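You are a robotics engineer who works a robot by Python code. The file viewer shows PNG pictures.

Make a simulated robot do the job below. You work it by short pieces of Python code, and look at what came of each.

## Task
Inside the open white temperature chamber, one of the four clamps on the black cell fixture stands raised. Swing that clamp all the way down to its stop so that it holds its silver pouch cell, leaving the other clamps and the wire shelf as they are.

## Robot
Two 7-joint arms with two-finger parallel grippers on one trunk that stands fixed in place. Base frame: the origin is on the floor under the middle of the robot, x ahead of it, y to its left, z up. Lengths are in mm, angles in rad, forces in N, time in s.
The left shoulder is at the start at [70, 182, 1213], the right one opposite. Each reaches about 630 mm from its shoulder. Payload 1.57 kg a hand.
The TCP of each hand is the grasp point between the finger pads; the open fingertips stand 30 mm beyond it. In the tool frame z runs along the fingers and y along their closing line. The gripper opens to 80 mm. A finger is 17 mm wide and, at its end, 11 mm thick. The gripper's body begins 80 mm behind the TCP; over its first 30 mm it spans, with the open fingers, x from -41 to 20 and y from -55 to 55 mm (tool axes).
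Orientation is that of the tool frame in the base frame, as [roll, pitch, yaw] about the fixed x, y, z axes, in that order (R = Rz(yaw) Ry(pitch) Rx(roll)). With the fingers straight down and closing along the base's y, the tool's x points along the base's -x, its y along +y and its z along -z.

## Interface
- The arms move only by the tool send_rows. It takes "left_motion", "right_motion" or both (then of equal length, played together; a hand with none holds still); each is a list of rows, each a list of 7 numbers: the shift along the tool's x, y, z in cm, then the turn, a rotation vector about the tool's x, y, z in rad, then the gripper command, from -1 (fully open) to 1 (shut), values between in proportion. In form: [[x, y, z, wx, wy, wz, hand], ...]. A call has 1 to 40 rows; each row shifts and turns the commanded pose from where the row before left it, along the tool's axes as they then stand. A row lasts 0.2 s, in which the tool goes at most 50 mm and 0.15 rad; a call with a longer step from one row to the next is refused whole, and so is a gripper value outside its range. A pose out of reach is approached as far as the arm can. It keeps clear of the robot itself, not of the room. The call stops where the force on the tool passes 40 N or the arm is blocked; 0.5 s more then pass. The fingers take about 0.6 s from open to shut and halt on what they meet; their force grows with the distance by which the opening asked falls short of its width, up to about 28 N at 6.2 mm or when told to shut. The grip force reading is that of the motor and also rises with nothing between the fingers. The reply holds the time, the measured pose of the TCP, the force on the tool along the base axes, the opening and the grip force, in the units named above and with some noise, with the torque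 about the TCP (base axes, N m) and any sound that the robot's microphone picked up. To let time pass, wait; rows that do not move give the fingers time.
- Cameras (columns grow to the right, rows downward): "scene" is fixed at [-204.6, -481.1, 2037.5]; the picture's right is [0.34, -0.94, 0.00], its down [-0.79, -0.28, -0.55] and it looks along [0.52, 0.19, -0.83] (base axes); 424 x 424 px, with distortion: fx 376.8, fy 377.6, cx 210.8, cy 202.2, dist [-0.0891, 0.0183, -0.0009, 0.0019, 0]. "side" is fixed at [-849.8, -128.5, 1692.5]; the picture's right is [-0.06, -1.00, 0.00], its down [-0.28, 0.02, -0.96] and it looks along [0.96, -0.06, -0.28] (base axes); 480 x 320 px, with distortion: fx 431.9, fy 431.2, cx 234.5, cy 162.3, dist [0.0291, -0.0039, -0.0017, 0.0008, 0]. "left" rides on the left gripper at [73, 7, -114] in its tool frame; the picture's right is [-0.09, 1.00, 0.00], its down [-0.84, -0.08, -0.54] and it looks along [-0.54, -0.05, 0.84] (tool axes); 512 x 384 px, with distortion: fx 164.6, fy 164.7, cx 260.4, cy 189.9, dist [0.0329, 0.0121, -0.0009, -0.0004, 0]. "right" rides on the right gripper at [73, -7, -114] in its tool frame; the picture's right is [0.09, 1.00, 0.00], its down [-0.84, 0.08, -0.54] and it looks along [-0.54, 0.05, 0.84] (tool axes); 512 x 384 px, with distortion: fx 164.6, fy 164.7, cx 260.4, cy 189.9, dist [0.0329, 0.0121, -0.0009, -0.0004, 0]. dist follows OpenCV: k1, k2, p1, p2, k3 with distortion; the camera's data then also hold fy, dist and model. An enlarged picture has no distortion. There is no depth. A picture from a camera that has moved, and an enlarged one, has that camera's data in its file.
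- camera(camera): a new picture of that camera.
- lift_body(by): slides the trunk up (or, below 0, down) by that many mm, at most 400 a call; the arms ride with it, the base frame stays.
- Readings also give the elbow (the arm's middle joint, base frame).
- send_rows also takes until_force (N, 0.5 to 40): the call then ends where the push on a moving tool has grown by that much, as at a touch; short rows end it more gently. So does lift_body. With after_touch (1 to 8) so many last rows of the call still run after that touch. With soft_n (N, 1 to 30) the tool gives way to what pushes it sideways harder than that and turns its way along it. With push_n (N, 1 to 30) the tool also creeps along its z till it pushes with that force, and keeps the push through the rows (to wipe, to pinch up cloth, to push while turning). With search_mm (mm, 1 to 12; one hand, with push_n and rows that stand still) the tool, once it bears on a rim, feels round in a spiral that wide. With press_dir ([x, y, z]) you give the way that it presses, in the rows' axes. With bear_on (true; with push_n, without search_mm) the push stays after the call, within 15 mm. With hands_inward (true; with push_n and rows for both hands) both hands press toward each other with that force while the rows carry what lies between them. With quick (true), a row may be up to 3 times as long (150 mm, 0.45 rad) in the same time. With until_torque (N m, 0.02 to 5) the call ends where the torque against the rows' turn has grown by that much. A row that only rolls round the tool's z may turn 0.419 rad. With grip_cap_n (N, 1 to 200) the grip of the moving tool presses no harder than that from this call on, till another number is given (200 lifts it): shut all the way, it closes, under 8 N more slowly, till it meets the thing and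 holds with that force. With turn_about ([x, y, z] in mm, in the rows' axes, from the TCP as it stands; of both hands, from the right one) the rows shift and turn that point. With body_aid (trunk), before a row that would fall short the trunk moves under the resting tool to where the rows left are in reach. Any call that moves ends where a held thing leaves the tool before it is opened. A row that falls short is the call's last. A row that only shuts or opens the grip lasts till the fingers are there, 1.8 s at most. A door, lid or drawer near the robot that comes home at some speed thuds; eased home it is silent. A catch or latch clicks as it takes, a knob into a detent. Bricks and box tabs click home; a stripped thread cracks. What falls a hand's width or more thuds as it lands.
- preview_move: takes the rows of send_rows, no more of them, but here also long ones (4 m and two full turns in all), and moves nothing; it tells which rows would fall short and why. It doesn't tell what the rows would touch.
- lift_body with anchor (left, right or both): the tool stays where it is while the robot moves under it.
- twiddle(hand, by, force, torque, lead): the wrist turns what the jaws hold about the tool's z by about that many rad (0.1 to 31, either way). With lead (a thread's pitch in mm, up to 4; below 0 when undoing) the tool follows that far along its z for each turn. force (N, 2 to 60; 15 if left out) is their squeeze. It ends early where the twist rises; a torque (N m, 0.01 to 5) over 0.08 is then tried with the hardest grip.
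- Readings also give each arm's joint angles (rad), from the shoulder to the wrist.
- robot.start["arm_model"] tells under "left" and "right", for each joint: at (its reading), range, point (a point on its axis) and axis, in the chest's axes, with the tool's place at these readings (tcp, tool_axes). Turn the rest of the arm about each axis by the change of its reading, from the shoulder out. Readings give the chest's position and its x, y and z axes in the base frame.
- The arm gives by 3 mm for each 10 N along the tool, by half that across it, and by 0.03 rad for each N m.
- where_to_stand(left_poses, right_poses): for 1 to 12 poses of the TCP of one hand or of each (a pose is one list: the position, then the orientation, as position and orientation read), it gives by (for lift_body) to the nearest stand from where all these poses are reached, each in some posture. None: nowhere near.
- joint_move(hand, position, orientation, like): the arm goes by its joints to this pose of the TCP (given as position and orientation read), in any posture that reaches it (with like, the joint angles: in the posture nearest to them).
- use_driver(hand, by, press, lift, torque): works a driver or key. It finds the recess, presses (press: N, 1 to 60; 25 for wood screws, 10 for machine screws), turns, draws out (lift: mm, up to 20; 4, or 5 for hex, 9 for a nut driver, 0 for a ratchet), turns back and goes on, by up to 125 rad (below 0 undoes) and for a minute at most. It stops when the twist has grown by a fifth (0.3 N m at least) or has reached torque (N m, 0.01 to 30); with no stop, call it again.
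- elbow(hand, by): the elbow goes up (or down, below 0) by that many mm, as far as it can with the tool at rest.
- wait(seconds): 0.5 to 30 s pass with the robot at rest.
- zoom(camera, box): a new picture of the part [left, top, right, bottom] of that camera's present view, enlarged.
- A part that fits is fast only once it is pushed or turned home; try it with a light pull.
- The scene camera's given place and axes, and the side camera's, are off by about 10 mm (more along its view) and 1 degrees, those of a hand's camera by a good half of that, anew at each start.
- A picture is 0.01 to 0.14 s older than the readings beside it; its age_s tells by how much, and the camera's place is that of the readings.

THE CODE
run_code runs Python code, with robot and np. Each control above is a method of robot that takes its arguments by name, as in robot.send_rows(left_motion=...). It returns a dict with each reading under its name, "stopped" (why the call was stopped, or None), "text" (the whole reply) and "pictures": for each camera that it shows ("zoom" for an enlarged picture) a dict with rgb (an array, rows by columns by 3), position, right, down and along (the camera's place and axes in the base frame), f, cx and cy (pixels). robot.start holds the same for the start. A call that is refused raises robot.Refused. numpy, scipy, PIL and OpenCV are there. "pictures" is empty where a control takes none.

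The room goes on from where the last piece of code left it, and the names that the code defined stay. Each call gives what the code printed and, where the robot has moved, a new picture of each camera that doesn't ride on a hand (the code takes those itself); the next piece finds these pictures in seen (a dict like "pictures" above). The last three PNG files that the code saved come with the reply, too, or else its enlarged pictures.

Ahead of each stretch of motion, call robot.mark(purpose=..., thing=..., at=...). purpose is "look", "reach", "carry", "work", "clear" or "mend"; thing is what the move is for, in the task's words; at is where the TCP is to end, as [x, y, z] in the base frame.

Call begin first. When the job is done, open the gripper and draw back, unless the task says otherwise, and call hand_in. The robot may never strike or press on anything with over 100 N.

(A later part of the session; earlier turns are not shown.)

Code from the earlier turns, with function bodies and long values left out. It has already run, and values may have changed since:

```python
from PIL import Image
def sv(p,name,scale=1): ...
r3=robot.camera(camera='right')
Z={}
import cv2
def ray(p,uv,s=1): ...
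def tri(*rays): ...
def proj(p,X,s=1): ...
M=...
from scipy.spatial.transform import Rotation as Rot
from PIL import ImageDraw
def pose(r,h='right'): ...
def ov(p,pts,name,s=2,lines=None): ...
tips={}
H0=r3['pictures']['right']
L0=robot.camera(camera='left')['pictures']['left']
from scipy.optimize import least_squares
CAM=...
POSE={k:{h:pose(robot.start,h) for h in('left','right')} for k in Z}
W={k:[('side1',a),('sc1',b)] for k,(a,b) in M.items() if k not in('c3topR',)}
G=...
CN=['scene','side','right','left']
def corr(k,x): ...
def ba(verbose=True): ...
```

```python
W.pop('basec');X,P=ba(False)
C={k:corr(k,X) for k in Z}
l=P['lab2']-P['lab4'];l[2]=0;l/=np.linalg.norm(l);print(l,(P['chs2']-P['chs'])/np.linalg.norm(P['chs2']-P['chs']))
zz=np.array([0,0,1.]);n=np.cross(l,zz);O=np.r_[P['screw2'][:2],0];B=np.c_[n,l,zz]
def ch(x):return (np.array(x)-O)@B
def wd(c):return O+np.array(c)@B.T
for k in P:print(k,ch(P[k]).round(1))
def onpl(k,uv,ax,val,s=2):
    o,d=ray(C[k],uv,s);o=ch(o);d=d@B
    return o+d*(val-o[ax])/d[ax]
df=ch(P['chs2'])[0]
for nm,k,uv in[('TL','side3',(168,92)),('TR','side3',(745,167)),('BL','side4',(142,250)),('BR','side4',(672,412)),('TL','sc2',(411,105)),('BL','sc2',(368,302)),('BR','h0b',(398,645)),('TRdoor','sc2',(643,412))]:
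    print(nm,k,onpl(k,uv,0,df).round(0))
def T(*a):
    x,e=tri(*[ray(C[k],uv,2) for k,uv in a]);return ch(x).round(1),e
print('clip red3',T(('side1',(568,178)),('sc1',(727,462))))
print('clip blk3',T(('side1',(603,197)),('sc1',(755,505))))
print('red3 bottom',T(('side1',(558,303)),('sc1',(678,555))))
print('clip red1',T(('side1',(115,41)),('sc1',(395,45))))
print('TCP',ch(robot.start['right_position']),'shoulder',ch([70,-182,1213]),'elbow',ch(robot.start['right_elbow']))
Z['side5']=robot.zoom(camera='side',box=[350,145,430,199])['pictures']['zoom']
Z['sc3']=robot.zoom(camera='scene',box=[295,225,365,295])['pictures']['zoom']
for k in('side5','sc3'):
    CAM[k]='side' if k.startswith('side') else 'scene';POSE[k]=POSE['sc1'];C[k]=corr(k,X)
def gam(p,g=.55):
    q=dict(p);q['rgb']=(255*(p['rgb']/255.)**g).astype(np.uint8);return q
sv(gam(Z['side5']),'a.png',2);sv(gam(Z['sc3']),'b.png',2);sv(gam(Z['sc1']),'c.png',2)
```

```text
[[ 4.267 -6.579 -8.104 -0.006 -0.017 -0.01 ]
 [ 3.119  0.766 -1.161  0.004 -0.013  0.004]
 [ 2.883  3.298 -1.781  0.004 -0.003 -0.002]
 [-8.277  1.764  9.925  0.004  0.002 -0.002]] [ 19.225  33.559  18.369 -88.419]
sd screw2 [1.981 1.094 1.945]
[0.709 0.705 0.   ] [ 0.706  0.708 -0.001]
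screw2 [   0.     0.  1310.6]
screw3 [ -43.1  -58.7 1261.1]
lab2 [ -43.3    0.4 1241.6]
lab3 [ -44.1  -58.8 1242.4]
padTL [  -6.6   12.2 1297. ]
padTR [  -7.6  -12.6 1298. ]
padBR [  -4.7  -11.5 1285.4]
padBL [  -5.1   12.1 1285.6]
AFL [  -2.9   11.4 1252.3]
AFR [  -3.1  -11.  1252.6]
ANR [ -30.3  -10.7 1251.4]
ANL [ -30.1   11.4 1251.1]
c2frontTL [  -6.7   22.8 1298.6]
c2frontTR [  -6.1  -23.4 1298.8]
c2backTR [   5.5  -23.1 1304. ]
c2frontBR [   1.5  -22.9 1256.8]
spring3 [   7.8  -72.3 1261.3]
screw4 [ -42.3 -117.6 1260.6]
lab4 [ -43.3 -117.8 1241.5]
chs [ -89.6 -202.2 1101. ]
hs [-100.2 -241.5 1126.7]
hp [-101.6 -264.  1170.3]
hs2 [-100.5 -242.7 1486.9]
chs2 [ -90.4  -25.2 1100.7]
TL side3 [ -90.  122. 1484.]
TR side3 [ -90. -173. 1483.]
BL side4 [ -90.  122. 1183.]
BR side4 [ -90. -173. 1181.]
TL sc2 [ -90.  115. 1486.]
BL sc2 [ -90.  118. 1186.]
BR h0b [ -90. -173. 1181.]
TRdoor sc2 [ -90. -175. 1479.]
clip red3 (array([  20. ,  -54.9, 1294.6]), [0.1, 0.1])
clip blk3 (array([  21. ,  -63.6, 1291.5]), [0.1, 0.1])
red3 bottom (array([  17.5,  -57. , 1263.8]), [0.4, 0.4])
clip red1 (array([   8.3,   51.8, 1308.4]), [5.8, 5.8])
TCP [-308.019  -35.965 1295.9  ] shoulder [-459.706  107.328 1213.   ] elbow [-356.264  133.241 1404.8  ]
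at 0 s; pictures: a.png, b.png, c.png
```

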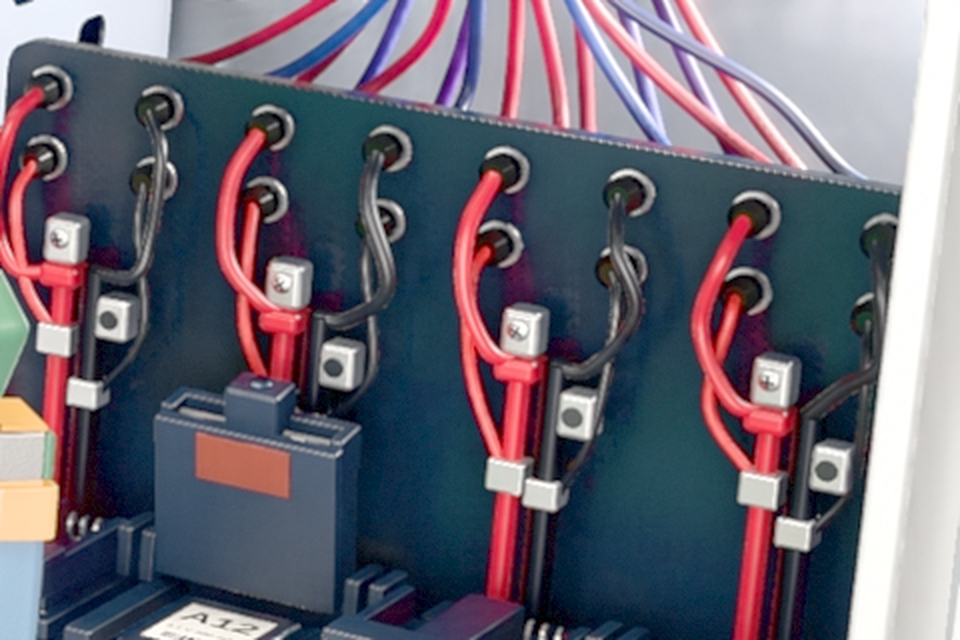

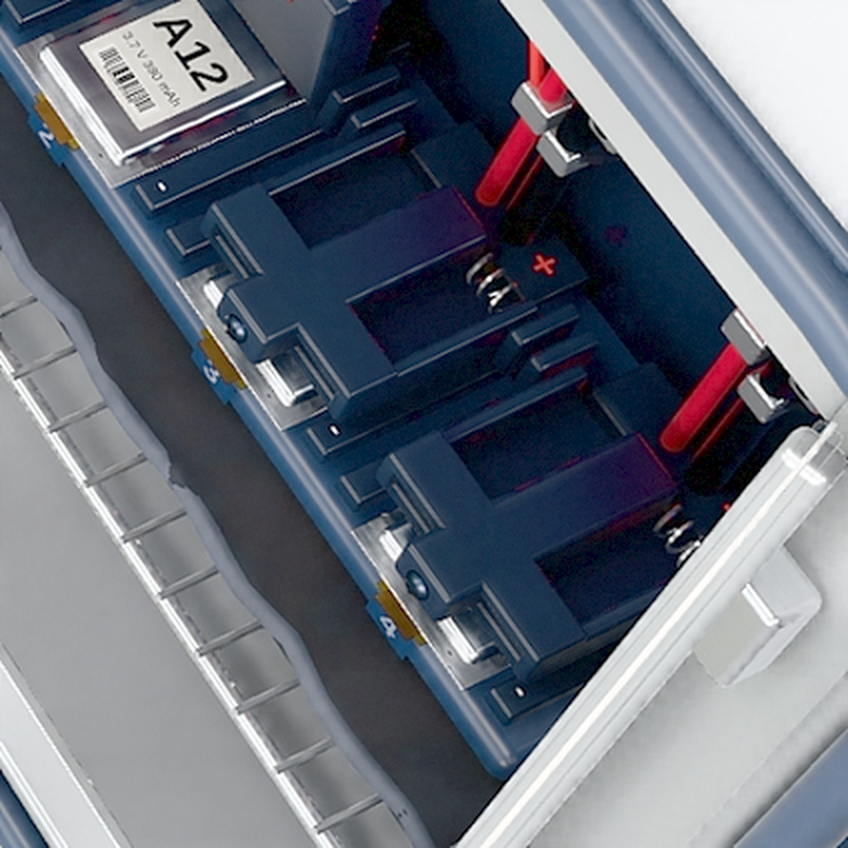

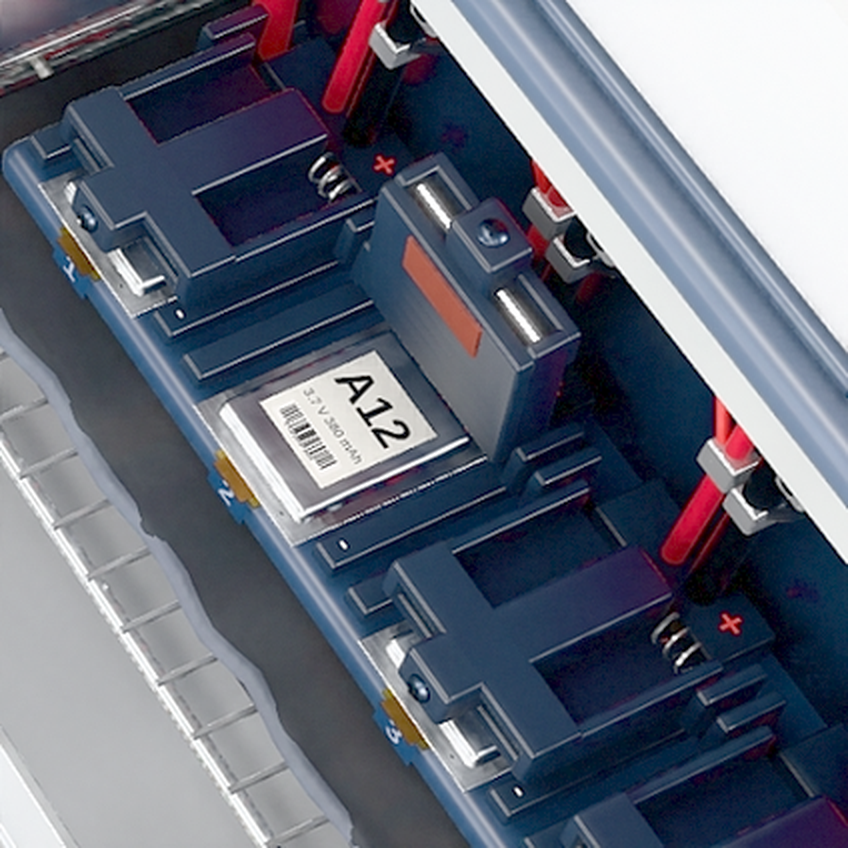

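```python
print('panel foot',onpl('sc3',(590,292),2,1246),onpl('sc3',(640,360),2,1246),onpl('sc1',(610,445),2,1246))
print('blk block3',T(('side5',(578,432)),('sc3',(602,148))))
for nm,uv in[('blk2 L',(320,360)),('blk2 R',(352,368)),('blk2 top',(338,345)),('blk2 bot',(336,389)),('blkwire',(373,350)),('redwire',(247,320)),('redwire low',(262,372)),('redcap',(282,322)),('red thick',(228,260))]:
    print(nm,[onpl('side5',uv,0,d).round(0) for d in(15,20,25,30)])
from scipy.spatial.transform import Slerp
def Rt(th):
    th=np.radians(th);z=n*np.cos(th)-zz*np.sin(th);x=-n*np.sin(th)-zz*np.cos(th)
    return np.c_[x,np.cross(z,x),z]
def gcmd(w):return float(np.clip(1-2*w/80,-1,1))
def mkrows(p,R,seq):
    rows=[]
    for q,S,w in seq:
        rows.append([*(R.T@(q-p)/10),*Rot.from_matrix(R.T@S).as_rotvec(),gcmd(w)]);p,R=q,S
    return [[float(v) for v in r] for r in rows]
def eul(R):return Rot.from_matrix(R).as_euler('xyz')
TH=42;R1=Rt(TH)
def tcp_from_corner(c,R):return wd(c)-R@np.array([8,0,30])
ps=[tcp_from_corner(c,R1) for c in([-40,0,1335],[10,0,1300],[-15,0,1290],[-30,0,1266],[-70,0,1310])]
print(robot.where_to_stand(right_poses=[[*map(float,p),*map(float,eul(R1))] for p in ps])['text'])
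p0,R0=pose(robot.start)
def ease(N):
    t=np.arange(1,N+1)/N;return t*t*(3-2*t)
sl=Slerp([0,1],Rot.from_matrix([R0,R1]))
wv=np.array([0,0,-210.]);w0=p0+R0@wv;w1=ps[0]+R1@wv
seq=[]
for s in ease(14):
    S=sl(s).as_matrix();seq.append((p0+(ps[0]-p0)*s,S,80+(28-80)*s))
    print(ch(seq[-1][0]+S@[0,0,30]).round(0),ch(seq[-1][0]+S@wv).round(0))
rows=mkrows(p0,R0,seq)
print(robot.preview_move(right_motion=mkrows(p0,R0,seq+[(p,R1,28) for p in ps[1:]])))
```

```text
panel foot [  32.775  -77.62  1246.   ] [  32.489  -94.031 1246.   ] [  30.901  -25.14  1246.   ]
blk block3 (array([  14.9,  -72.4, 1310.4]), [0.1, 0.1])
blk2 L [array([  15.,   -8., 1315.]), array([  20.,   -6., 1313.]), array([  25.,   -4., 1312.]), array([  30.,   -2., 1310.])]
blk2 R [array([  15.,  -16., 1315.]), array([  20.,  -14., 1313.]), array([  25.,  -12., 1311.]), array([  30.,  -10., 1310.])]
blk2 top [array([  15.,  -12., 1320.]), array([  20.,  -10., 1318.]), array([  25.,   -8., 1316.]), array([  30.,   -6., 1315.])]
blk2 bot [array([  15.,  -13., 1309.]), array([  20.,  -11., 1307.]), array([  25.,   -8., 1305.]), array([  30.,   -6., 1304.])]
blkwire [array([  15.,  -21., 1320.]), array([  20.,  -19., 1319.]), array([  25.,  -17., 1317.]), array([  30.,  -15., 1315.])]
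redwire [array([  15.,   11., 1321.]), array([  20.,   14., 1320.]), array([  25.,   16., 1318.]), array([  30.,   18., 1317.])]
redwire low [array([  15.,    6., 1309.]), array([  20.,    9., 1307.]), array([  25.,   11., 1306.]), array([  30.,   13., 1304.])]
redcap [array([  15.,    2., 1323.]), array([  20.,    5., 1321.]), array([  25.,    7., 1319.]), array([  30.,    9., 1318.])]
red thick [array([  15.,   18., 1336.]), array([  20.,   20., 1334.]), array([  25.,   22., 1332.]), array([  30.,   24., 1331.])]
by: None
[-304.  -35. 1267.] [-307.  -36. 1507.]
[-293.  -33. 1270.] [-303.  -38. 1509.]
[-276.  -31. 1274.] [-298.  -39. 1513.]
[-253.  -27. 1279.] [-292.  -40. 1516.]
[-228.  -23. 1286.] [-284.  -40. 1518.]
[-200.  -19. 1293.] [-276.  -39. 1520.]
[-170.  -15. 1301.] [-267.  -36. 1520.]
[-141.  -12. 1309.] [-258.  -31. 1518.]
[-113.   -8. 1317.] [-248.  -25. 1515.]
[ -88.   -6. 1325.] [-238.  -18. 1512.]
[ -66.   -3. 1331.] [-228.  -12. 1508.]
[ -49.   -1. 1336.] [-221.   -6. 1505.]
[ -39.   -0. 1340.] [-215.   -2. 1502.]
[ -35.   -0. 1341.] [-213.    0. 1502.]
{'stopped': None, 'text': 'every row is in reach', 'every row is in reach': '', 'pictures': {}}
at 0 s; pictures: scene, side
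```

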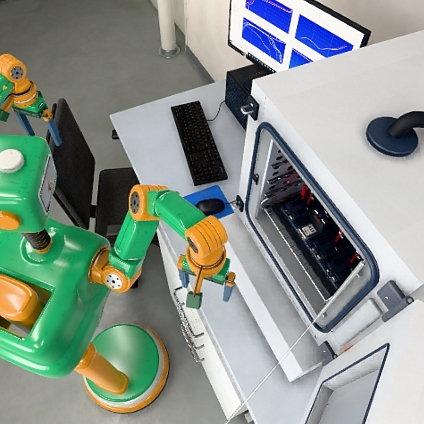

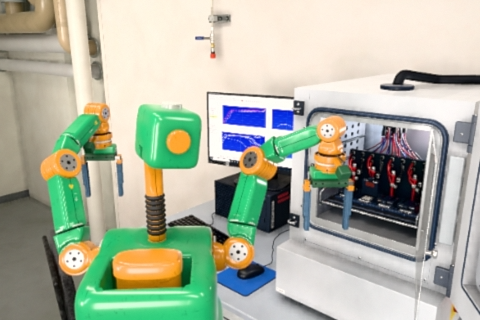

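```python
ps=[tcp_from_corner(c,R1) for c in([-25,24,1338],[11,24,1301],[-15,20,1293],[-30,14,1266],[-70,14,1310])]
for p in ps: print(p, robot.where_to_stand(right_poses=[[*map(float,p),*map(float,eul(R1))]]))
print(robot.where_to_stand(right_poses=[[*map(float,p0),*map(float,eul(R0))]]))
seq=[(p0+(ps[0]-p0)*s,sl(s).as_matrix(),max(0,80*(1-1.3*s))) for s in ease(14)]
print(robot.preview_move(right_motion=mkrows(p0,R0,seq+[(p,R1,0) for p in ps[1:]]))['text'])
am=robot.start['arm_model']['right']
def fk(q,r=robot.start):
    R=np.eye(3);t=np.zeros(3);pts=[]
    for i in range(7):
        a=np.array(am['axis'][i]);c=np.array(am['point'][i]);pts.append(R@c+t)
        Ri=Rot.from_rotvec(a/np.linalg.norm(a)*(q[i]-am['at'][i])).as_matrix()
        t=t+R@(c-Ri@c);R=R@Ri
    A=np.array(r['chest axes']).T;c0=np.array(r['chest position'])
    return c0+A@(R@am['tcp']+t),A@R@np.array(am['tool_axes']).T,[c0+A@p for p in pts]
q=np.array(robot.start['right_joint angles']);lo,hi=np.array(am['range']).T;q=np.clip(q,lo+1e-4,hi-1e-4)
for p,S,w in seq+[(p,R1,0) for p in ps[1:]]:
    f=lambda x:np.r_[fk(x)[0]-p,200*Rot.from_matrix(S.T@fk(x)[1]).as_rotvec(),2*(x-q)]
    s=least_squares(f,q,bounds=(lo,hi));q=s.x
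    print(q.round(2),np.abs(s.fun[:6]).max().round(1),'elbow',ch(fk(q)[2][3]).round(0),'wrist',ch(fk(q)[2][5]).round(0))
```

```text
[ 305.402 -537.045 1364.019] {'stopped': None, 'text': 'by: 0.0', 'by': 0.0, 'pictures': {}}
[ 330.78  -562.578 1327.019] {'stopped': None, 'text': 'by: 0.0', 'by': 0.0, 'pictures': {}}
[ 309.615 -546.957 1319.019] {'stopped': None, 'text': 'by: 0.0', 'by': 0.0, 'pictures': {}}
[ 294.785 -540.548 1292.019] {'stopped': None, 'text': 'by: 0.0', 'by': 0.0, 'pictures': {}}
[ 266.587 -512.178 1336.019] {'stopped': None, 'text': 'by: 0.0', 'by': 0.0, 'pictures': {}}
{'stopped': None, 'text': 'by: 0.0', 'by': 0.0, 'pictures': {}}
every row is in reach
[2.63 0.18 0.85 1.31 0.56 2.01 1.01] 0.0 elbow [-354.  133. 1405.] wrist [-306.  -36. 1507.]
[2.66 0.18 0.9  1.27 0.58 2.01 1.11] 0.0 elbow [-359.  130. 1407.] wrist [-302.  -36. 1509.]
[2.69 0.17 0.95 1.22 0.62 2.01 1.25] 0.0 elbow [-363.  126. 1410.] wrist [-296.  -36. 1513.]
[2.71 0.18 0.99 1.16 0.7  2.01 1.39] 0.0 elbow [-363.  121. 1410.] wrist [-289.  -35. 1516.]
[2.71 0.21 1.   1.1  0.8  2.   1.54] 0.0 elbow [-360.  117. 1409.] wrist [-280.  -33. 1519.]
[2.71 0.22 1.02 1.05 0.91 1.97 1.7 ] 0.0 elbow [-357.  115. 1408.] wrist [-270.  -29. 1521.]
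[2.7  0.24 1.05 1.01 1.01 1.92 1.86] 0.0 elbow [-353.  115. 1405.] wrist [-260.  -24. 1521.]
[2.68 0.25 1.07 0.98 1.11 1.84 2.01] 0.0 elbow [-349.  116. 1403.] wrist [-249.  -16. 1520.]
[2.65 0.25 1.1  0.95 1.18 1.76 2.14] 0.0 elbow [-344.  119. 1400.] wrist [-237.   -8. 1517.]
[2.62 0.26 1.12 0.93 1.25 1.68 2.25] 0.0 elbow [-338.  122. 1396.] wrist [-226.    1. 1514.]
[2.58 0.27 1.14 0.91 1.3  1.6  2.34] 0.0 elbow [-333.  125. 1392.] wrist [-215.   10. 1511.]
[2.56 0.27 1.15 0.89 1.34 1.53 2.42] 0.0 elbow [-329.  127. 1389.] wrist [-206.   17. 1508.]
[2.54 0.28 1.16 0.87 1.36 1.49 2.47] 0.0 elbow [-326.  128. 1387.] wrist [-200.   22. 1505.]
[2.53 0.28 1.16 0.87 1.37 1.48 2.49] 0.0 elbow [-325.  129. 1386.] wrist [-198.   24. 1505.]
[2.43 0.35 1.24 0.87 1.43 1.36 2.48] 0.0 elbow [-304.  129. 1367.] wrist [-162.   24. 1468.]
[2.42 0.23 1.23 1.15 1.44 1.36 2.31] 0.0 elbow [-317.  152. 1375.] wrist [-188.   20. 1460.]
[2.39 0.16 1.26 1.4  1.48 1.32 2.13] 0.0 elbow [-321.  168. 1373.] wrist [-203.   14. 1433.]
[2.5  0.08 1.15 1.37 1.36 1.45 2.17] 0.0 elbow [-345.  167. 1392.] wrist [-243.   14. 1477.]
at 0 s; pictures: scene, side
```

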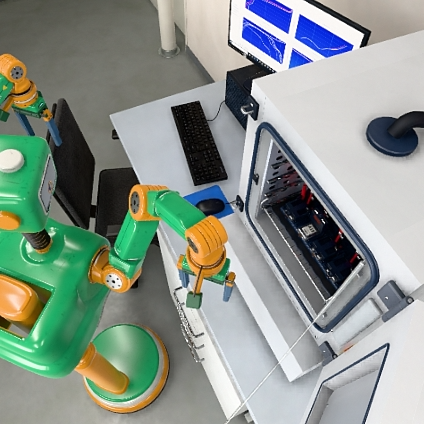

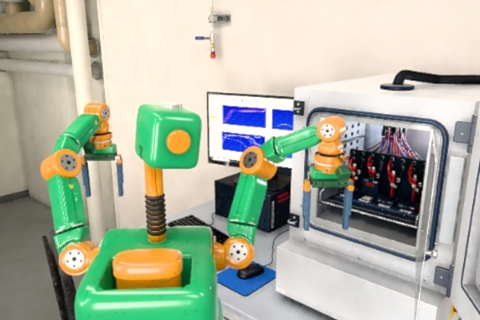

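```python
robot.mark(purpose='reach',thing='raised clamp on the black cell fixture',at=[float(v) for v in ps[1]])
p0,R0=pose(robot.start)
seq=[(p0+(ps[0]-p0)*s,sl(s).as_matrix(),max(0,80*(1-1.5*s))) for s in ease(14)]
seq=[(p,S,w if w>14 else 0) for p,S,w in seq]
r=robot.send_rows(right_motion=mkrows(p0,R0,seq));print(r['text'])
def corner(r):
    p,R=pose(r);return ch(p+R@np.array([8,0,30]))
print(corner(r),Rot.from_matrix(R1.T@pose(r)[1]).as_rotvec())
def snap(k,cam,box=None,rr=None):
    Z[k]=robot.zoom(camera=cam,box=box)['pictures']['zoom'] if box else robot.camera(camera=cam)['pictures'][cam]
    CAM[k]=cam;POSE[k]={h:pose(rr or r,h) for h in('left','right')};C[k]=corr(k,X);return Z[k]
snap('H1','right')
u,v=proj(C['H1'],wd([0,5,1300]))[0];print(u,v)
snap('h1a','right',[int(u-60),int(v-45),int(u+60),int(v+45)])
snap('side6','side',[340,155,420,209])
sv(Z['H1'],'a.png',2);sv(gam(Z['h1a']),'b.png',2);sv(gam(Z['side6']),'c.png',2)
```

```text
clock: 3.3
left_position: [337.8, 180.4, 1297.2]
left_orientation: [-3.141, 0.0, -3.139]
left_contact_force: [0.0, 0.1, 0.2]
left_wrist_torque: [-0.04, -0.02, 0.03]
left_gripper_width: 80.0
left_grasp_force: 0.0
left_joint angles: [2.747, 0.314, -2.424, 0.951, -0.543, 2.009, -2.766]
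left_elbow: [165.6, 236.7, 1404.2]
right_position: [305.9, -537.3, 1364.5]
right_orientation: [-3.137, 0.839, 2.364]
right_contact_force: [0.6, -0.5, -1.0]
right_wrist_torque: [0.01, 0.04, -0.02]
right_gripper_width: 0.1
right_grasp_force: 21.4
right_joint angles: [2.524, 0.288, 1.129, 0.864, 1.398, 1.494, 2.482]
right_elbow: [179.7, -263.2, 1383.8]
right joints allow a turn about the tool's z of: [0.524, -5.585]
trunk travel left (down, up): [-850.0, 90.0]
chest position: [2.9, -0.9, 1212.7]
chest axes: [[1.0, 0.0, -0.0019], [0.0, 1.0, 0.001], [0.0019, -0.001, 1.0]]
[ -24.436   24.22  1338.502] [-0.003 -0.001 -0.007]
242.12750260702694 137.0337298750877
at 3 s; pictures: scene, side, a.png, b.png, c.png
```

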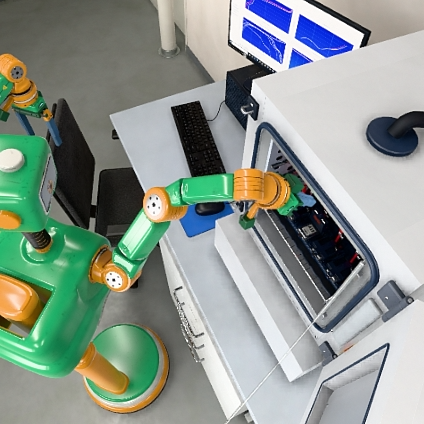

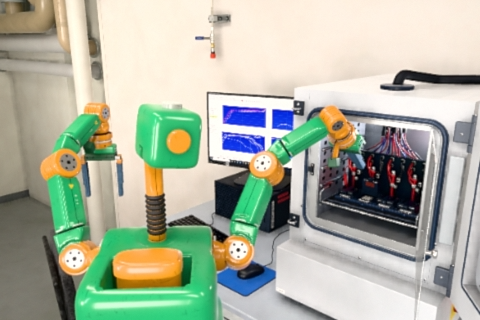

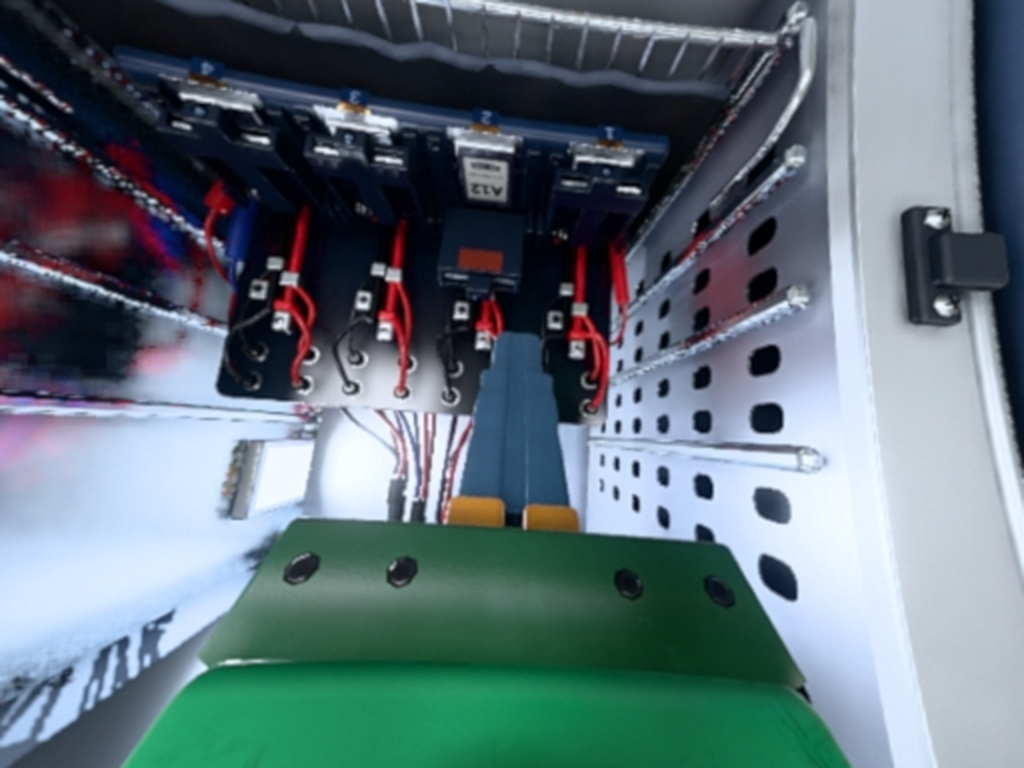

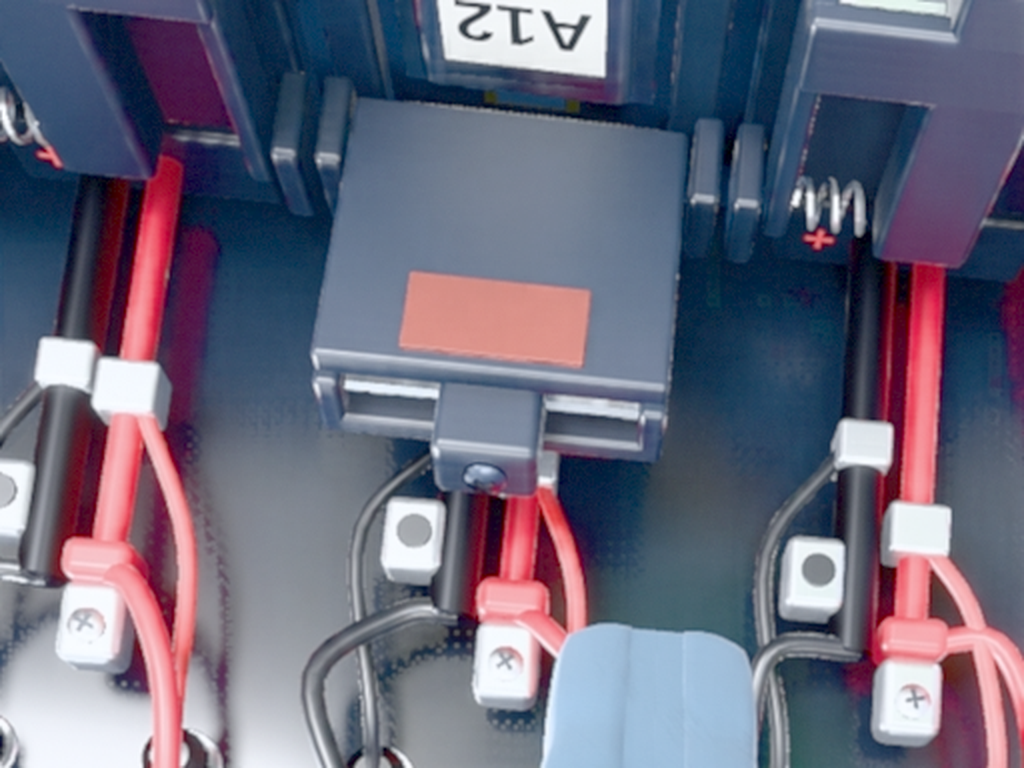

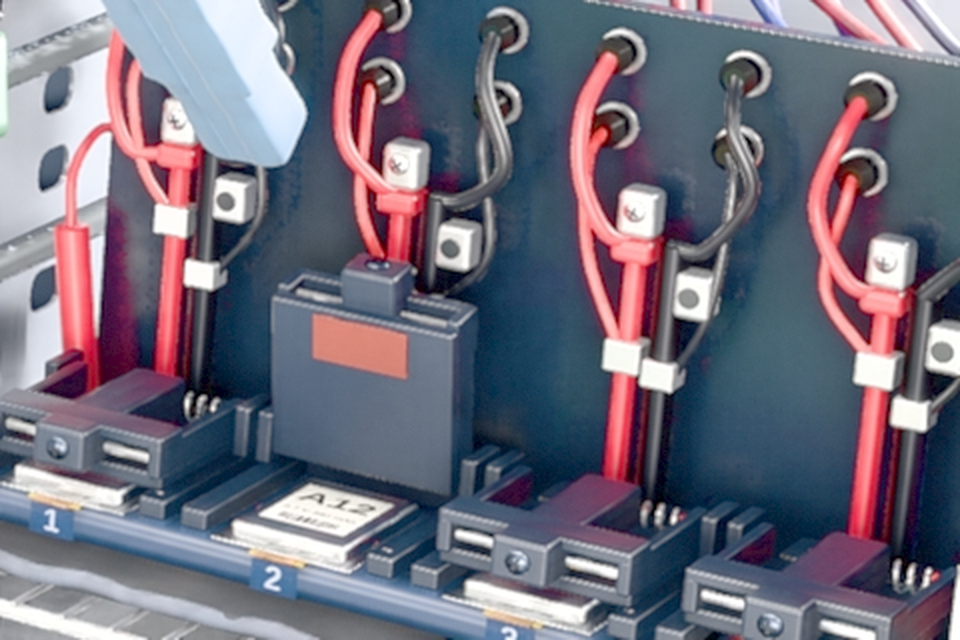

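```python
for k,uv in {'screw2':(484,476),'padTL':(583,366),'padTR':(401,348),'padBR':(410,272),'padBL':(590,290),'AFL':(605,77),'AFR':(446,62),'c2frontTL':(668,388),'c2frontTR':(313,353),'c2backTR':(329,430),'c2frontBR':(357,98)}.items(): W[k].append(('h1a',uv))
for k,uv in {'lab2':(486,118),'lab3':(354,97),'lab4':(204,68)}.items(): W[k].append(('H1',uv))
W['c2backTL']=[('h1a',(658,461)),('sc1',(441,154)),('side6',(300,268))]
W['redscrew2']=[('h1a',(506,661)),('side6',(401,163))]
W['blkdot2']=[('h1a',(414,531)),('side6',(451,247))]
W['blkdot1']=[('h1a',(819,570)),('side6',(227,201))]
W['redscrew3']=[('h1a',(85,625)),('side6',(636,213))]
X,P=ba(False);C={k:corr(k,X) for k in Z}
for k in P:print(k,ch(P[k]).round(1),[ (proj(C[a],P[k],2)[0]-uv).round(0).tolist() for a,uv in W[k]])
snap('sc4','scene',[275,175,345,245])
p,R=pose(r)
box=[[p+R@np.array([x,y,z]) for x,y in[(8.5,11),(8.5,-11),(-8.5,-11),(-8.5,11),(8.5,11)]] for z in (30,0)]
ov(gam(C['side6']),[],'a.png',lines=box);ov(gam(C['sc4']),[],'b.png',lines=box);ov(gam(C['h1a']),[],'c.png',lines=box)
for d in (10,15,20,25): print(d,onpl('h1a',(577,600),0,d).round(1),onpl('side6',(364,205),0,d).round(1))
```

```text
[[-5.265 -1.131 -7.733 -0.015 -0.029 -0.01 ]
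 [ 0.472  1.252 -4.844  0.001 -0.018  0.004]
 [ 4.131  3.188 -2.214  0.008 -0.008 -0.005]
 [-7.223  1.774  9.334  0.004 -0.001 -0.002]] [ 20.254  33.562  18.371 -89.156]
sd screw2 [0.912 0.93  0.884]
screw2 [   3.9    1.4 1312.2] [[-2.0, -1.0], [1.0, 0.0], [-1.0, -2.0]]
screw3 [ -39.4  -58.  1262.3] [[0.0, -0.0], [-0.0, -1.0], [-0.0, -1.0]]
lab2 [ -39.4    1.5 1242.7] [[-0.0, -0.0], [0.0, 1.0], [1.0, 0.0]]
lab3 [ -40.2  -58.  1243.4] [[-0.0, -1.0], [0.0, -0.0], [-0.0, -1.0], [0.0, -0.0]]
padTL [  -2.7   13.6 1298.4] [[0.0, -0.0], [0.0, -0.0], [-0.0, -0.0]]
padTR [  -2.8  -10.6 1298.7] [[0.0, 1.0], [-1.0, -5.0], [-2.0, -0.0]]
padBR [  -1.   -10.5 1286.9] [[0.0, -1.0], [-0.0, 1.0], [1.0, 0.0]]
padBL [  -1.1   13.5 1286.8] [[-1.0, 0.0], [0.0, 1.0], [0.0, 1.0]]
AFL [   1.3   12.7 1253.4] [[1.0, 1.0], [-1.0, 0.0], [1.0, 1.0]]
AFR [   1.4   -9.6 1253.7] [[-0.0, -0.0], [0.0, -0.0], [-0.0, -0.0]]
ANR [ -26.2   -9.5 1252.4] [[0.0, 0.0], [-0.0, -0.0]]
ANL [ -26.    12.8 1252.1] [[-1.0, -0.0], [1.0, 1.0]]
c2frontTL [  -2.4   24.7 1299.9] [[-1.0, -0.0], [1.0, -2.0], [-3.0, -2.0]]
c2frontTR [  -1.9  -22.  1300.1] [[-1.0, -0.0], [1.0, -1.0], [-1.0, -2.0]]
c2backTR [  10.   -21.5 1305.2] [[-1.0, -0.0], [1.0, -2.0], [-2.0, -2.0]]
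c2frontBR [   5.5  -21.9 1258. ] [[1.0, 0.0], [-1.0, 1.0], [1.0, 2.0]]
spring3 [  12.1  -71.6 1262.6] [[3.0, 1.0], [-1.0, 0.0], [1.0, 2.0]]
screw4 [ -40.1 -117.4 1262.3] [[0.0, -1.0], [0.0, -0.0]]
lab4 [ -40.4 -117.6 1243. ] [[1.0, -0.0], [-0.0, 1.0], [1.0, -2.0]]
chs [ -86.4 -202.3 1101.9] [[1.0, 0.0], [-0.0, 1.0], [-2.0, 1.0]]
hs [ -97.4 -241.7 1127.8] [[0.0, 0.0], [-0.0, 1.0], [-2.0, -0.0]]
hp [ -98.8 -264.5 1171.5] [[2.0, -2.0], [1.0, -0.0], [-1.0, 0.0]]
hs2 [-101.  -243.6 1488.8] [[1.0, 0.0], [-1.0, -1.0]]
chs2 [ -85.   -23.6 1100.4] [[-1.0, -0.0], [1.0, 1.0]]
c2backTL [  10.2   24.4 1305. ] [[-3.0, -0.0], [1.0, -1.0], [-2.0, 1.0]]
redscrew2 [  22.4    5.6 1333. ] [[-0.0, 2.0], [-0.0, 1.0]]
blkdot2 [  21.    -9.6 1315. ] [[-0.0, 1.0], [-0.0, 0.0]]
blkdot1 [  22.6   50.5 1314.3] [[-0.0, 1.0], [-0.0, 1.0]]
redscrew3 [  20.9  -54.3 1333.5] [[0.0, -3.0], [0.0, -2.0]]
10 [  10.    15.4 1326.5] [  10.     8.7 1324.7]
15 [  15.    15.2 1324.9] [  15.    10.9 1323.1]
20 [  20.    15.1 1323.3] [  20.    13.1 1321.6]
25 [  25.    14.9 1321.7] [  25.    15.3 1320. ]
at 3 s; pictures: a.png, b.png, c.png
```

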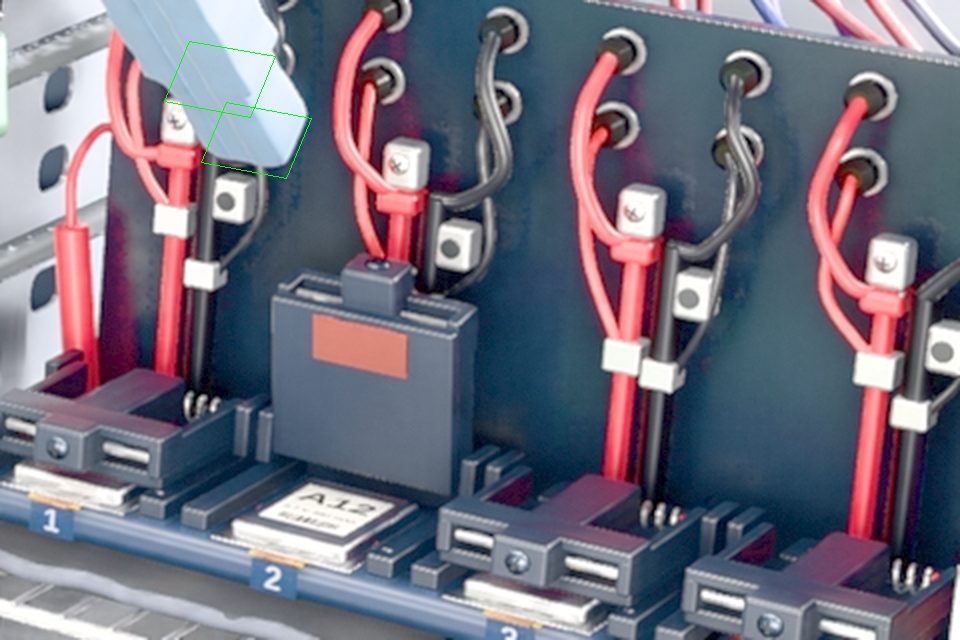

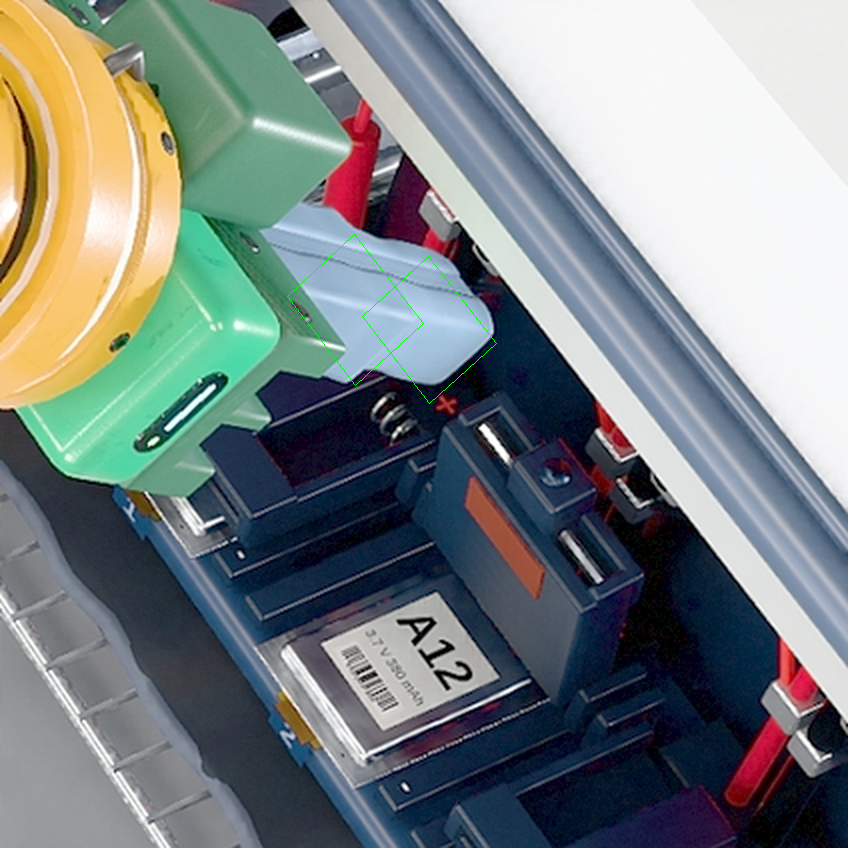

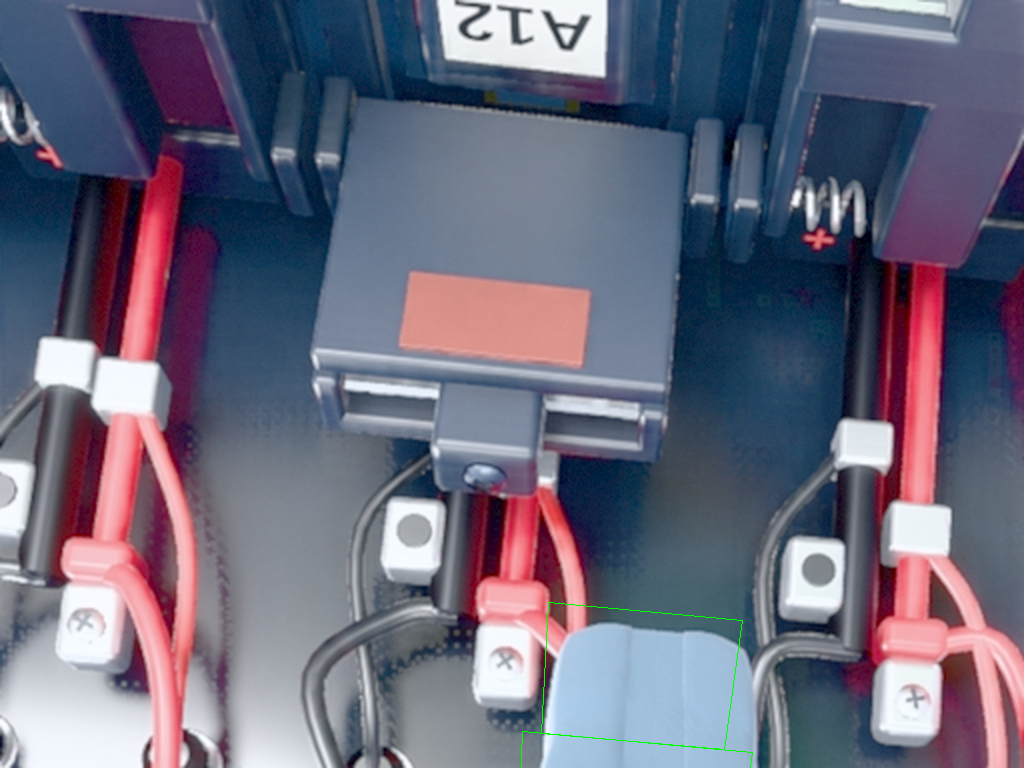

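```python
for uv in[(520,765),(580,727),(533,660),(397,560),(450,552)]:print(onpl('sc1',uv,2,1268).round(1))
Hn=np.array([12.0,1261.6])
def tcp_at(phi,lat,ov_=6.5,gap=0):
    f=np.radians(phi);u=np.array([-np.cos(f),np.sin(f)]);t=np.array([np.sin(f),np.cos(f)])
    if phi>=TH: e=Hn+43*u+6*t;F=np.array([6.5+gap,0,30-ov_])
    else: e=Hn+(43-ov_)*u+6*t;F=np.array([6.5+gap,0,30])
    return wd([e[0],lat,e[1]])-R1@F
ph=tcp_at(80,24,6.5,2.5)
p,R=pose(r);sl2=Slerp([0,1],Rot.from_matrix([R,R1]))
robot.mark(purpose='reach',thing='raised clamp on the black cell fixture',at=[float(v) for v in ph])
seq=[(p+(ph-p)*s,sl2(s).as_matrix(),0) for s in np.arange(1,12)/11]
r=robot.send_rows(right_motion=mkrows(p,R,seq),until_force=4)
def rep(r):
    print(r['stopped'],'|t',r['clock'],'corner',corner(r).round(1),'F(d,l,z)',(np.array(r['right_contact_force'])@B).round(1),'rot',Rot.from_matrix(R1.T@pose(r)[1]).as_rotvec(),[x for x in r['text'].split('\n') if not x.startswith(('left','right','chest','trunk','clock'))])
rep(r);print((pose(r)[0]-ph)@B)
snap('h2a','right',[185,110,305,200]);snap('side7','side',[340,160,420,214]);snap('sc5','scene',[280,180,350,250])
sv(gam(Z['h2a']),'a.png',2);sv(gam(Z['side7']),'b.png',2);sv(gam(Z['sc5']),'c.png',2)
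```

```text
[ -34.6  -81.5 1268. ]
[ -19.4  -79.8 1268. ]
[ -19.2  -64.2 1268. ]
[ -30.4  -34.8 1268. ]
[ -20.   -37.7 1268. ]
stopped in row 10 (right hand): the force on the tool changed by as much as was asked; the commanded pose now lies on the row's line, as far along as the tool got |t 5.8 corner [   4.7   24.3 1310. ] F(d,l,z) [ 0.4  0.2 -0.9] rot [-0.002  0.001  0.   ] ["stopped in row 10 (right hand): the force on the tool changed by as much as was asked; the commanded pose now lies on the row's line, as far along as the tool got"]
[-11.206   0.192   8.599]
at 6 s; pictures: scene, side, a.png, b.png, c.png
```

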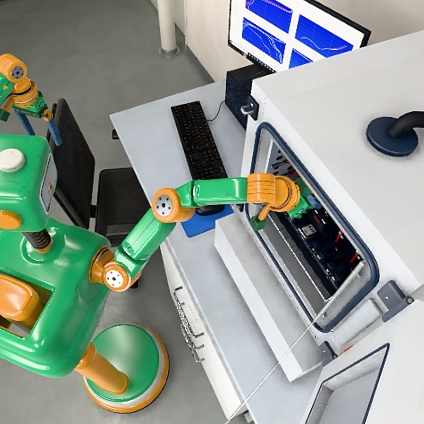

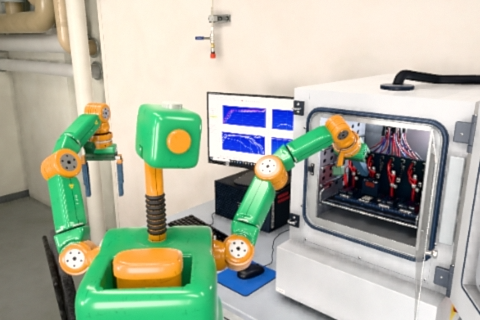

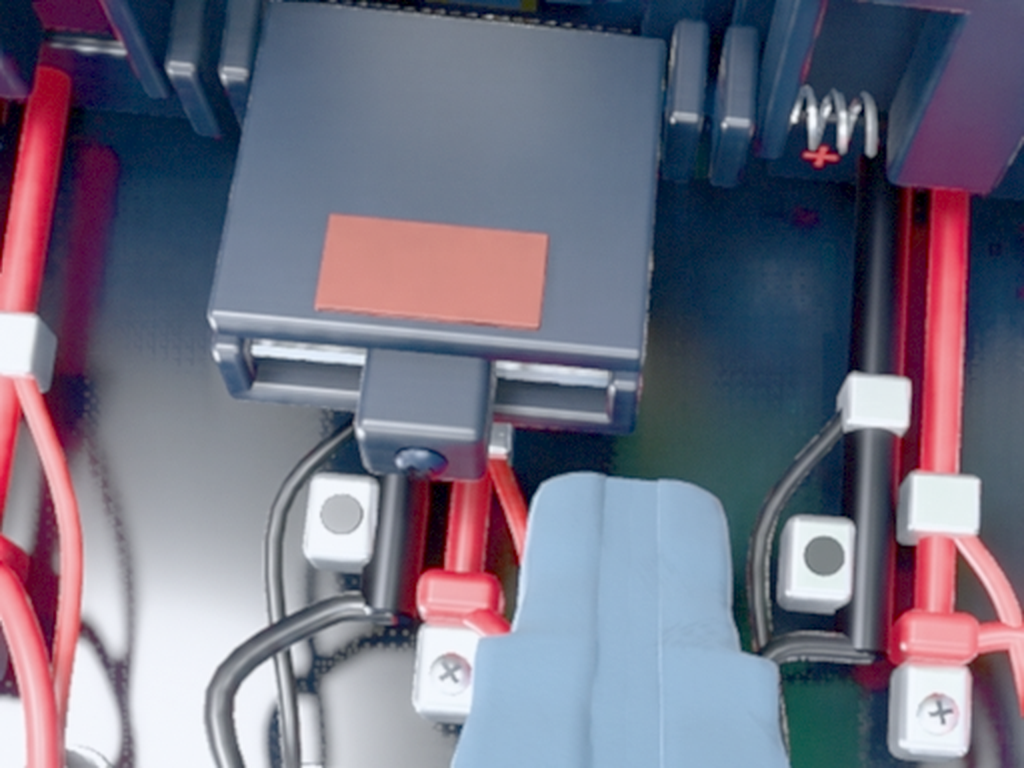

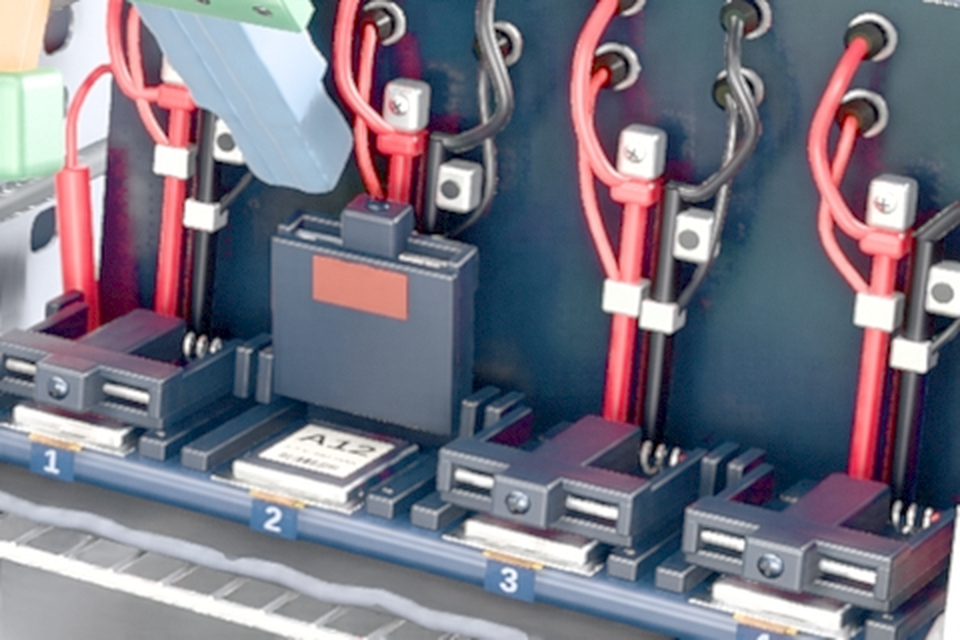

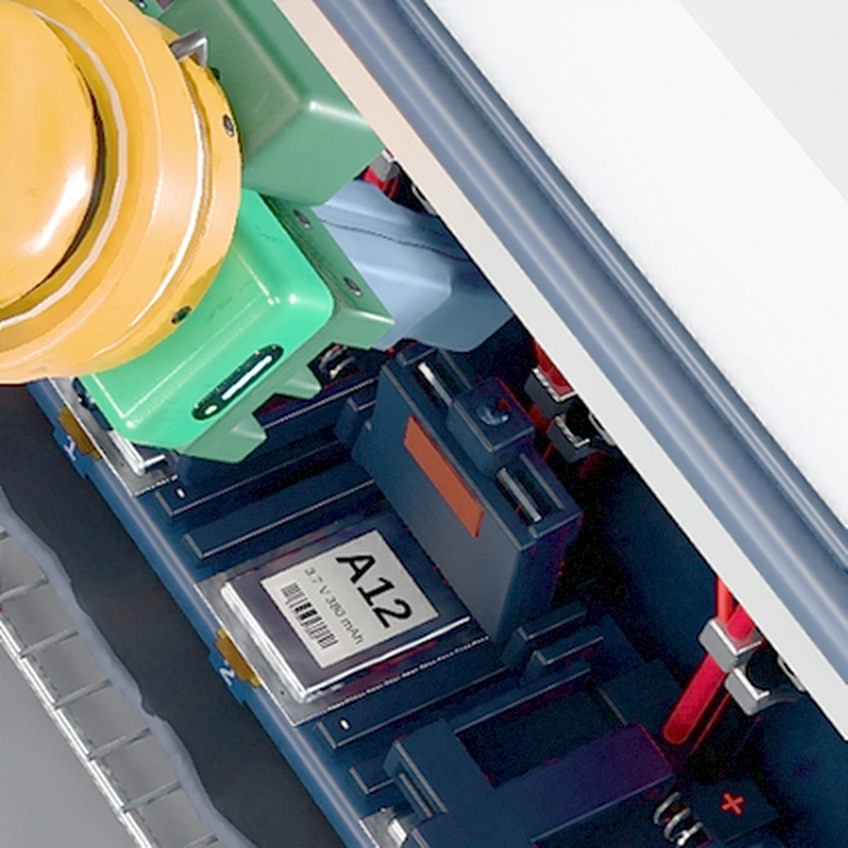

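```python
print(r['text'])
snap('side8','side',[345,170,425,224]);snap('sc6','scene',[280,195,350,265])
def shift(a,b,uv,h=14,m=8):
    A=cv2.cvtColor(gam(Z[a])['rgb'],cv2.COLOR_RGB2GRAY);Bm=cv2.cvtColor(gam(Z[b])['rgb'],cv2.COLOR_RGB2GRAY)
    u,v=int(uv[0]/2),int(uv[1]/2)
    t=cv2.resize(A[v-h:v+h,u-h:u+h],None,fx=8,fy=8,interpolation=cv2.INTER_CUBIC);s=cv2.resize(Bm[v-h-m:v+h+m,u-h-m:u+h+m],None,fx=8,fy=8,interpolation=cv2.INTER_CUBIC)
    _,mx,_,loc=cv2.minMaxLoc(cv2.matchTemplate(s,t,cv2.TM_CCOEFF_NORMED));return (np.array(loc)/8-m)*2,round(mx,2)
for k in('screw2','padTR','padBL','screw3','lab2','lab3','ANR'):print(k,shift('side1','side8',M[k][0]),shift('sc1','sc6',M[k][1]))
snap('side9','side',[290,95,410,175]);snap('sc7','scene',[225,140,335,250]);snap('h2b','right',[200,130,320,220])
sv(Z['side9'],'a.png',2);sv(Z['sc7'],'b.png',2);sv(gam(Z['h2b']),'c.png',2)
# thick red lead of station 3, as a model for station 2
for uv in[(140,600),(160,650),(167,720)]:
    print([ (onpl('h1a',uv,0,d).round(0).tolist(),proj(C['side6'],wd(onpl('h1a',uv,0,d)),2)[0].round(0).tolist()) for d in(5,10,15,20)])
```

```text
clock: 5.8
left_position: [338.1, 180.1, 1297.1]
left_orientation: [-3.141, 0.0, -3.139]
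left_contact_force: [0.5, 0.5, 0.7]
left_wrist_torque: [-0.03, -0.03, 0.02]
left_gripper_width: 80.0
left_grasp_force: 0.1
left_joint angles: [2.747, 0.312, -2.424, 0.951, -0.543, 2.009, -2.766]
left_elbow: [165.6, 236.7, 1404.2]
right_position: [326.5, -558.0, 1336.0]
right_orientation: [3.139, 0.837, 2.353]
right_contact_force: [0.4, -0.1, -0.9]
right_wrist_torque: [0.01, 0.01, -0.01]
right_gripper_width: 0.1
right_grasp_force: 21.5
right_joint angles: [2.442, 0.346, 1.187, 0.86, 1.447, 1.407, 2.485]
right_elbow: [192.4, -276.1, 1372.5]
right joints allow a turn about the tool's z of: [0.524, -5.585]
trunk travel left (down, up): [-851.0, 89.0]
chest position: [3.1, -1.0, 1212.7]
chest axes: [[1.0, 0.0, -0.0021], [0.0, 1.0, 0.0011], [0.0021, -0.0011, 1.0]]
stopped in row 10 (right hand): the force on the tool changed by as much as was asked; the commanded pose now lies on the row's line, as far along as the tool got
screw2 (array([0.25, 0.25]), 0.93) (array([0.5, 0. ]), 0.9)
padTR (array([0.75, 0.5 ]), 0.94) (array([1.5, 1. ]), 0.81)
padBL (array([ 0.5 , -0.25]), 1.0) (array([0.25, 1.25]), 0.92)
screw3 (array([ 0.25, -0.25]), 0.95) (array([ 0.5 , -0.75]), 0.95)
lab2 (array([ 0.25, -0.25]), 0.99) (array([ 0.5 , -0.25]), 0.96)
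lab3 (array([ 0.25, -0.25]), 0.99) (array([ 0.5, -0.5]), 0.96)
ANR (array([ 0.25, -0.25]), 0.99) (array([ 0.25, -0.25]), 0.97)
[([5.0, -42.0, 1334.0], [558.0, 213.0]), ([10.0, -43.0, 1333.0], [573.0, 215.0]), ([15.0, -45.0, 1331.0], [588.0, 218.0]), ([20.0, -47.0, 1330.0], [603.0, 221.0])]
[([5.0, -38.0, 1340.0], [546.0, 184.0]), ([10.0, -40.0, 1339.0], [561.0, 186.0]), ([15.0, -41.0, 1338.0], [575.0, 188.0]), ([20.0, -43.0, 1337.0], [590.0, 190.0])]
[([5.0, -36.0, 1350.0], [541.0, 145.0]), ([10.0, -38.0, 1349.0], [555.0, 146.0]), ([15.0, -39.0, 1348.0], [570.0, 147.0]), ([20.0, -41.0, 1347.0], [585.0, 148.0])]
at 6 s; pictures: a.png, b.png, c.png
```

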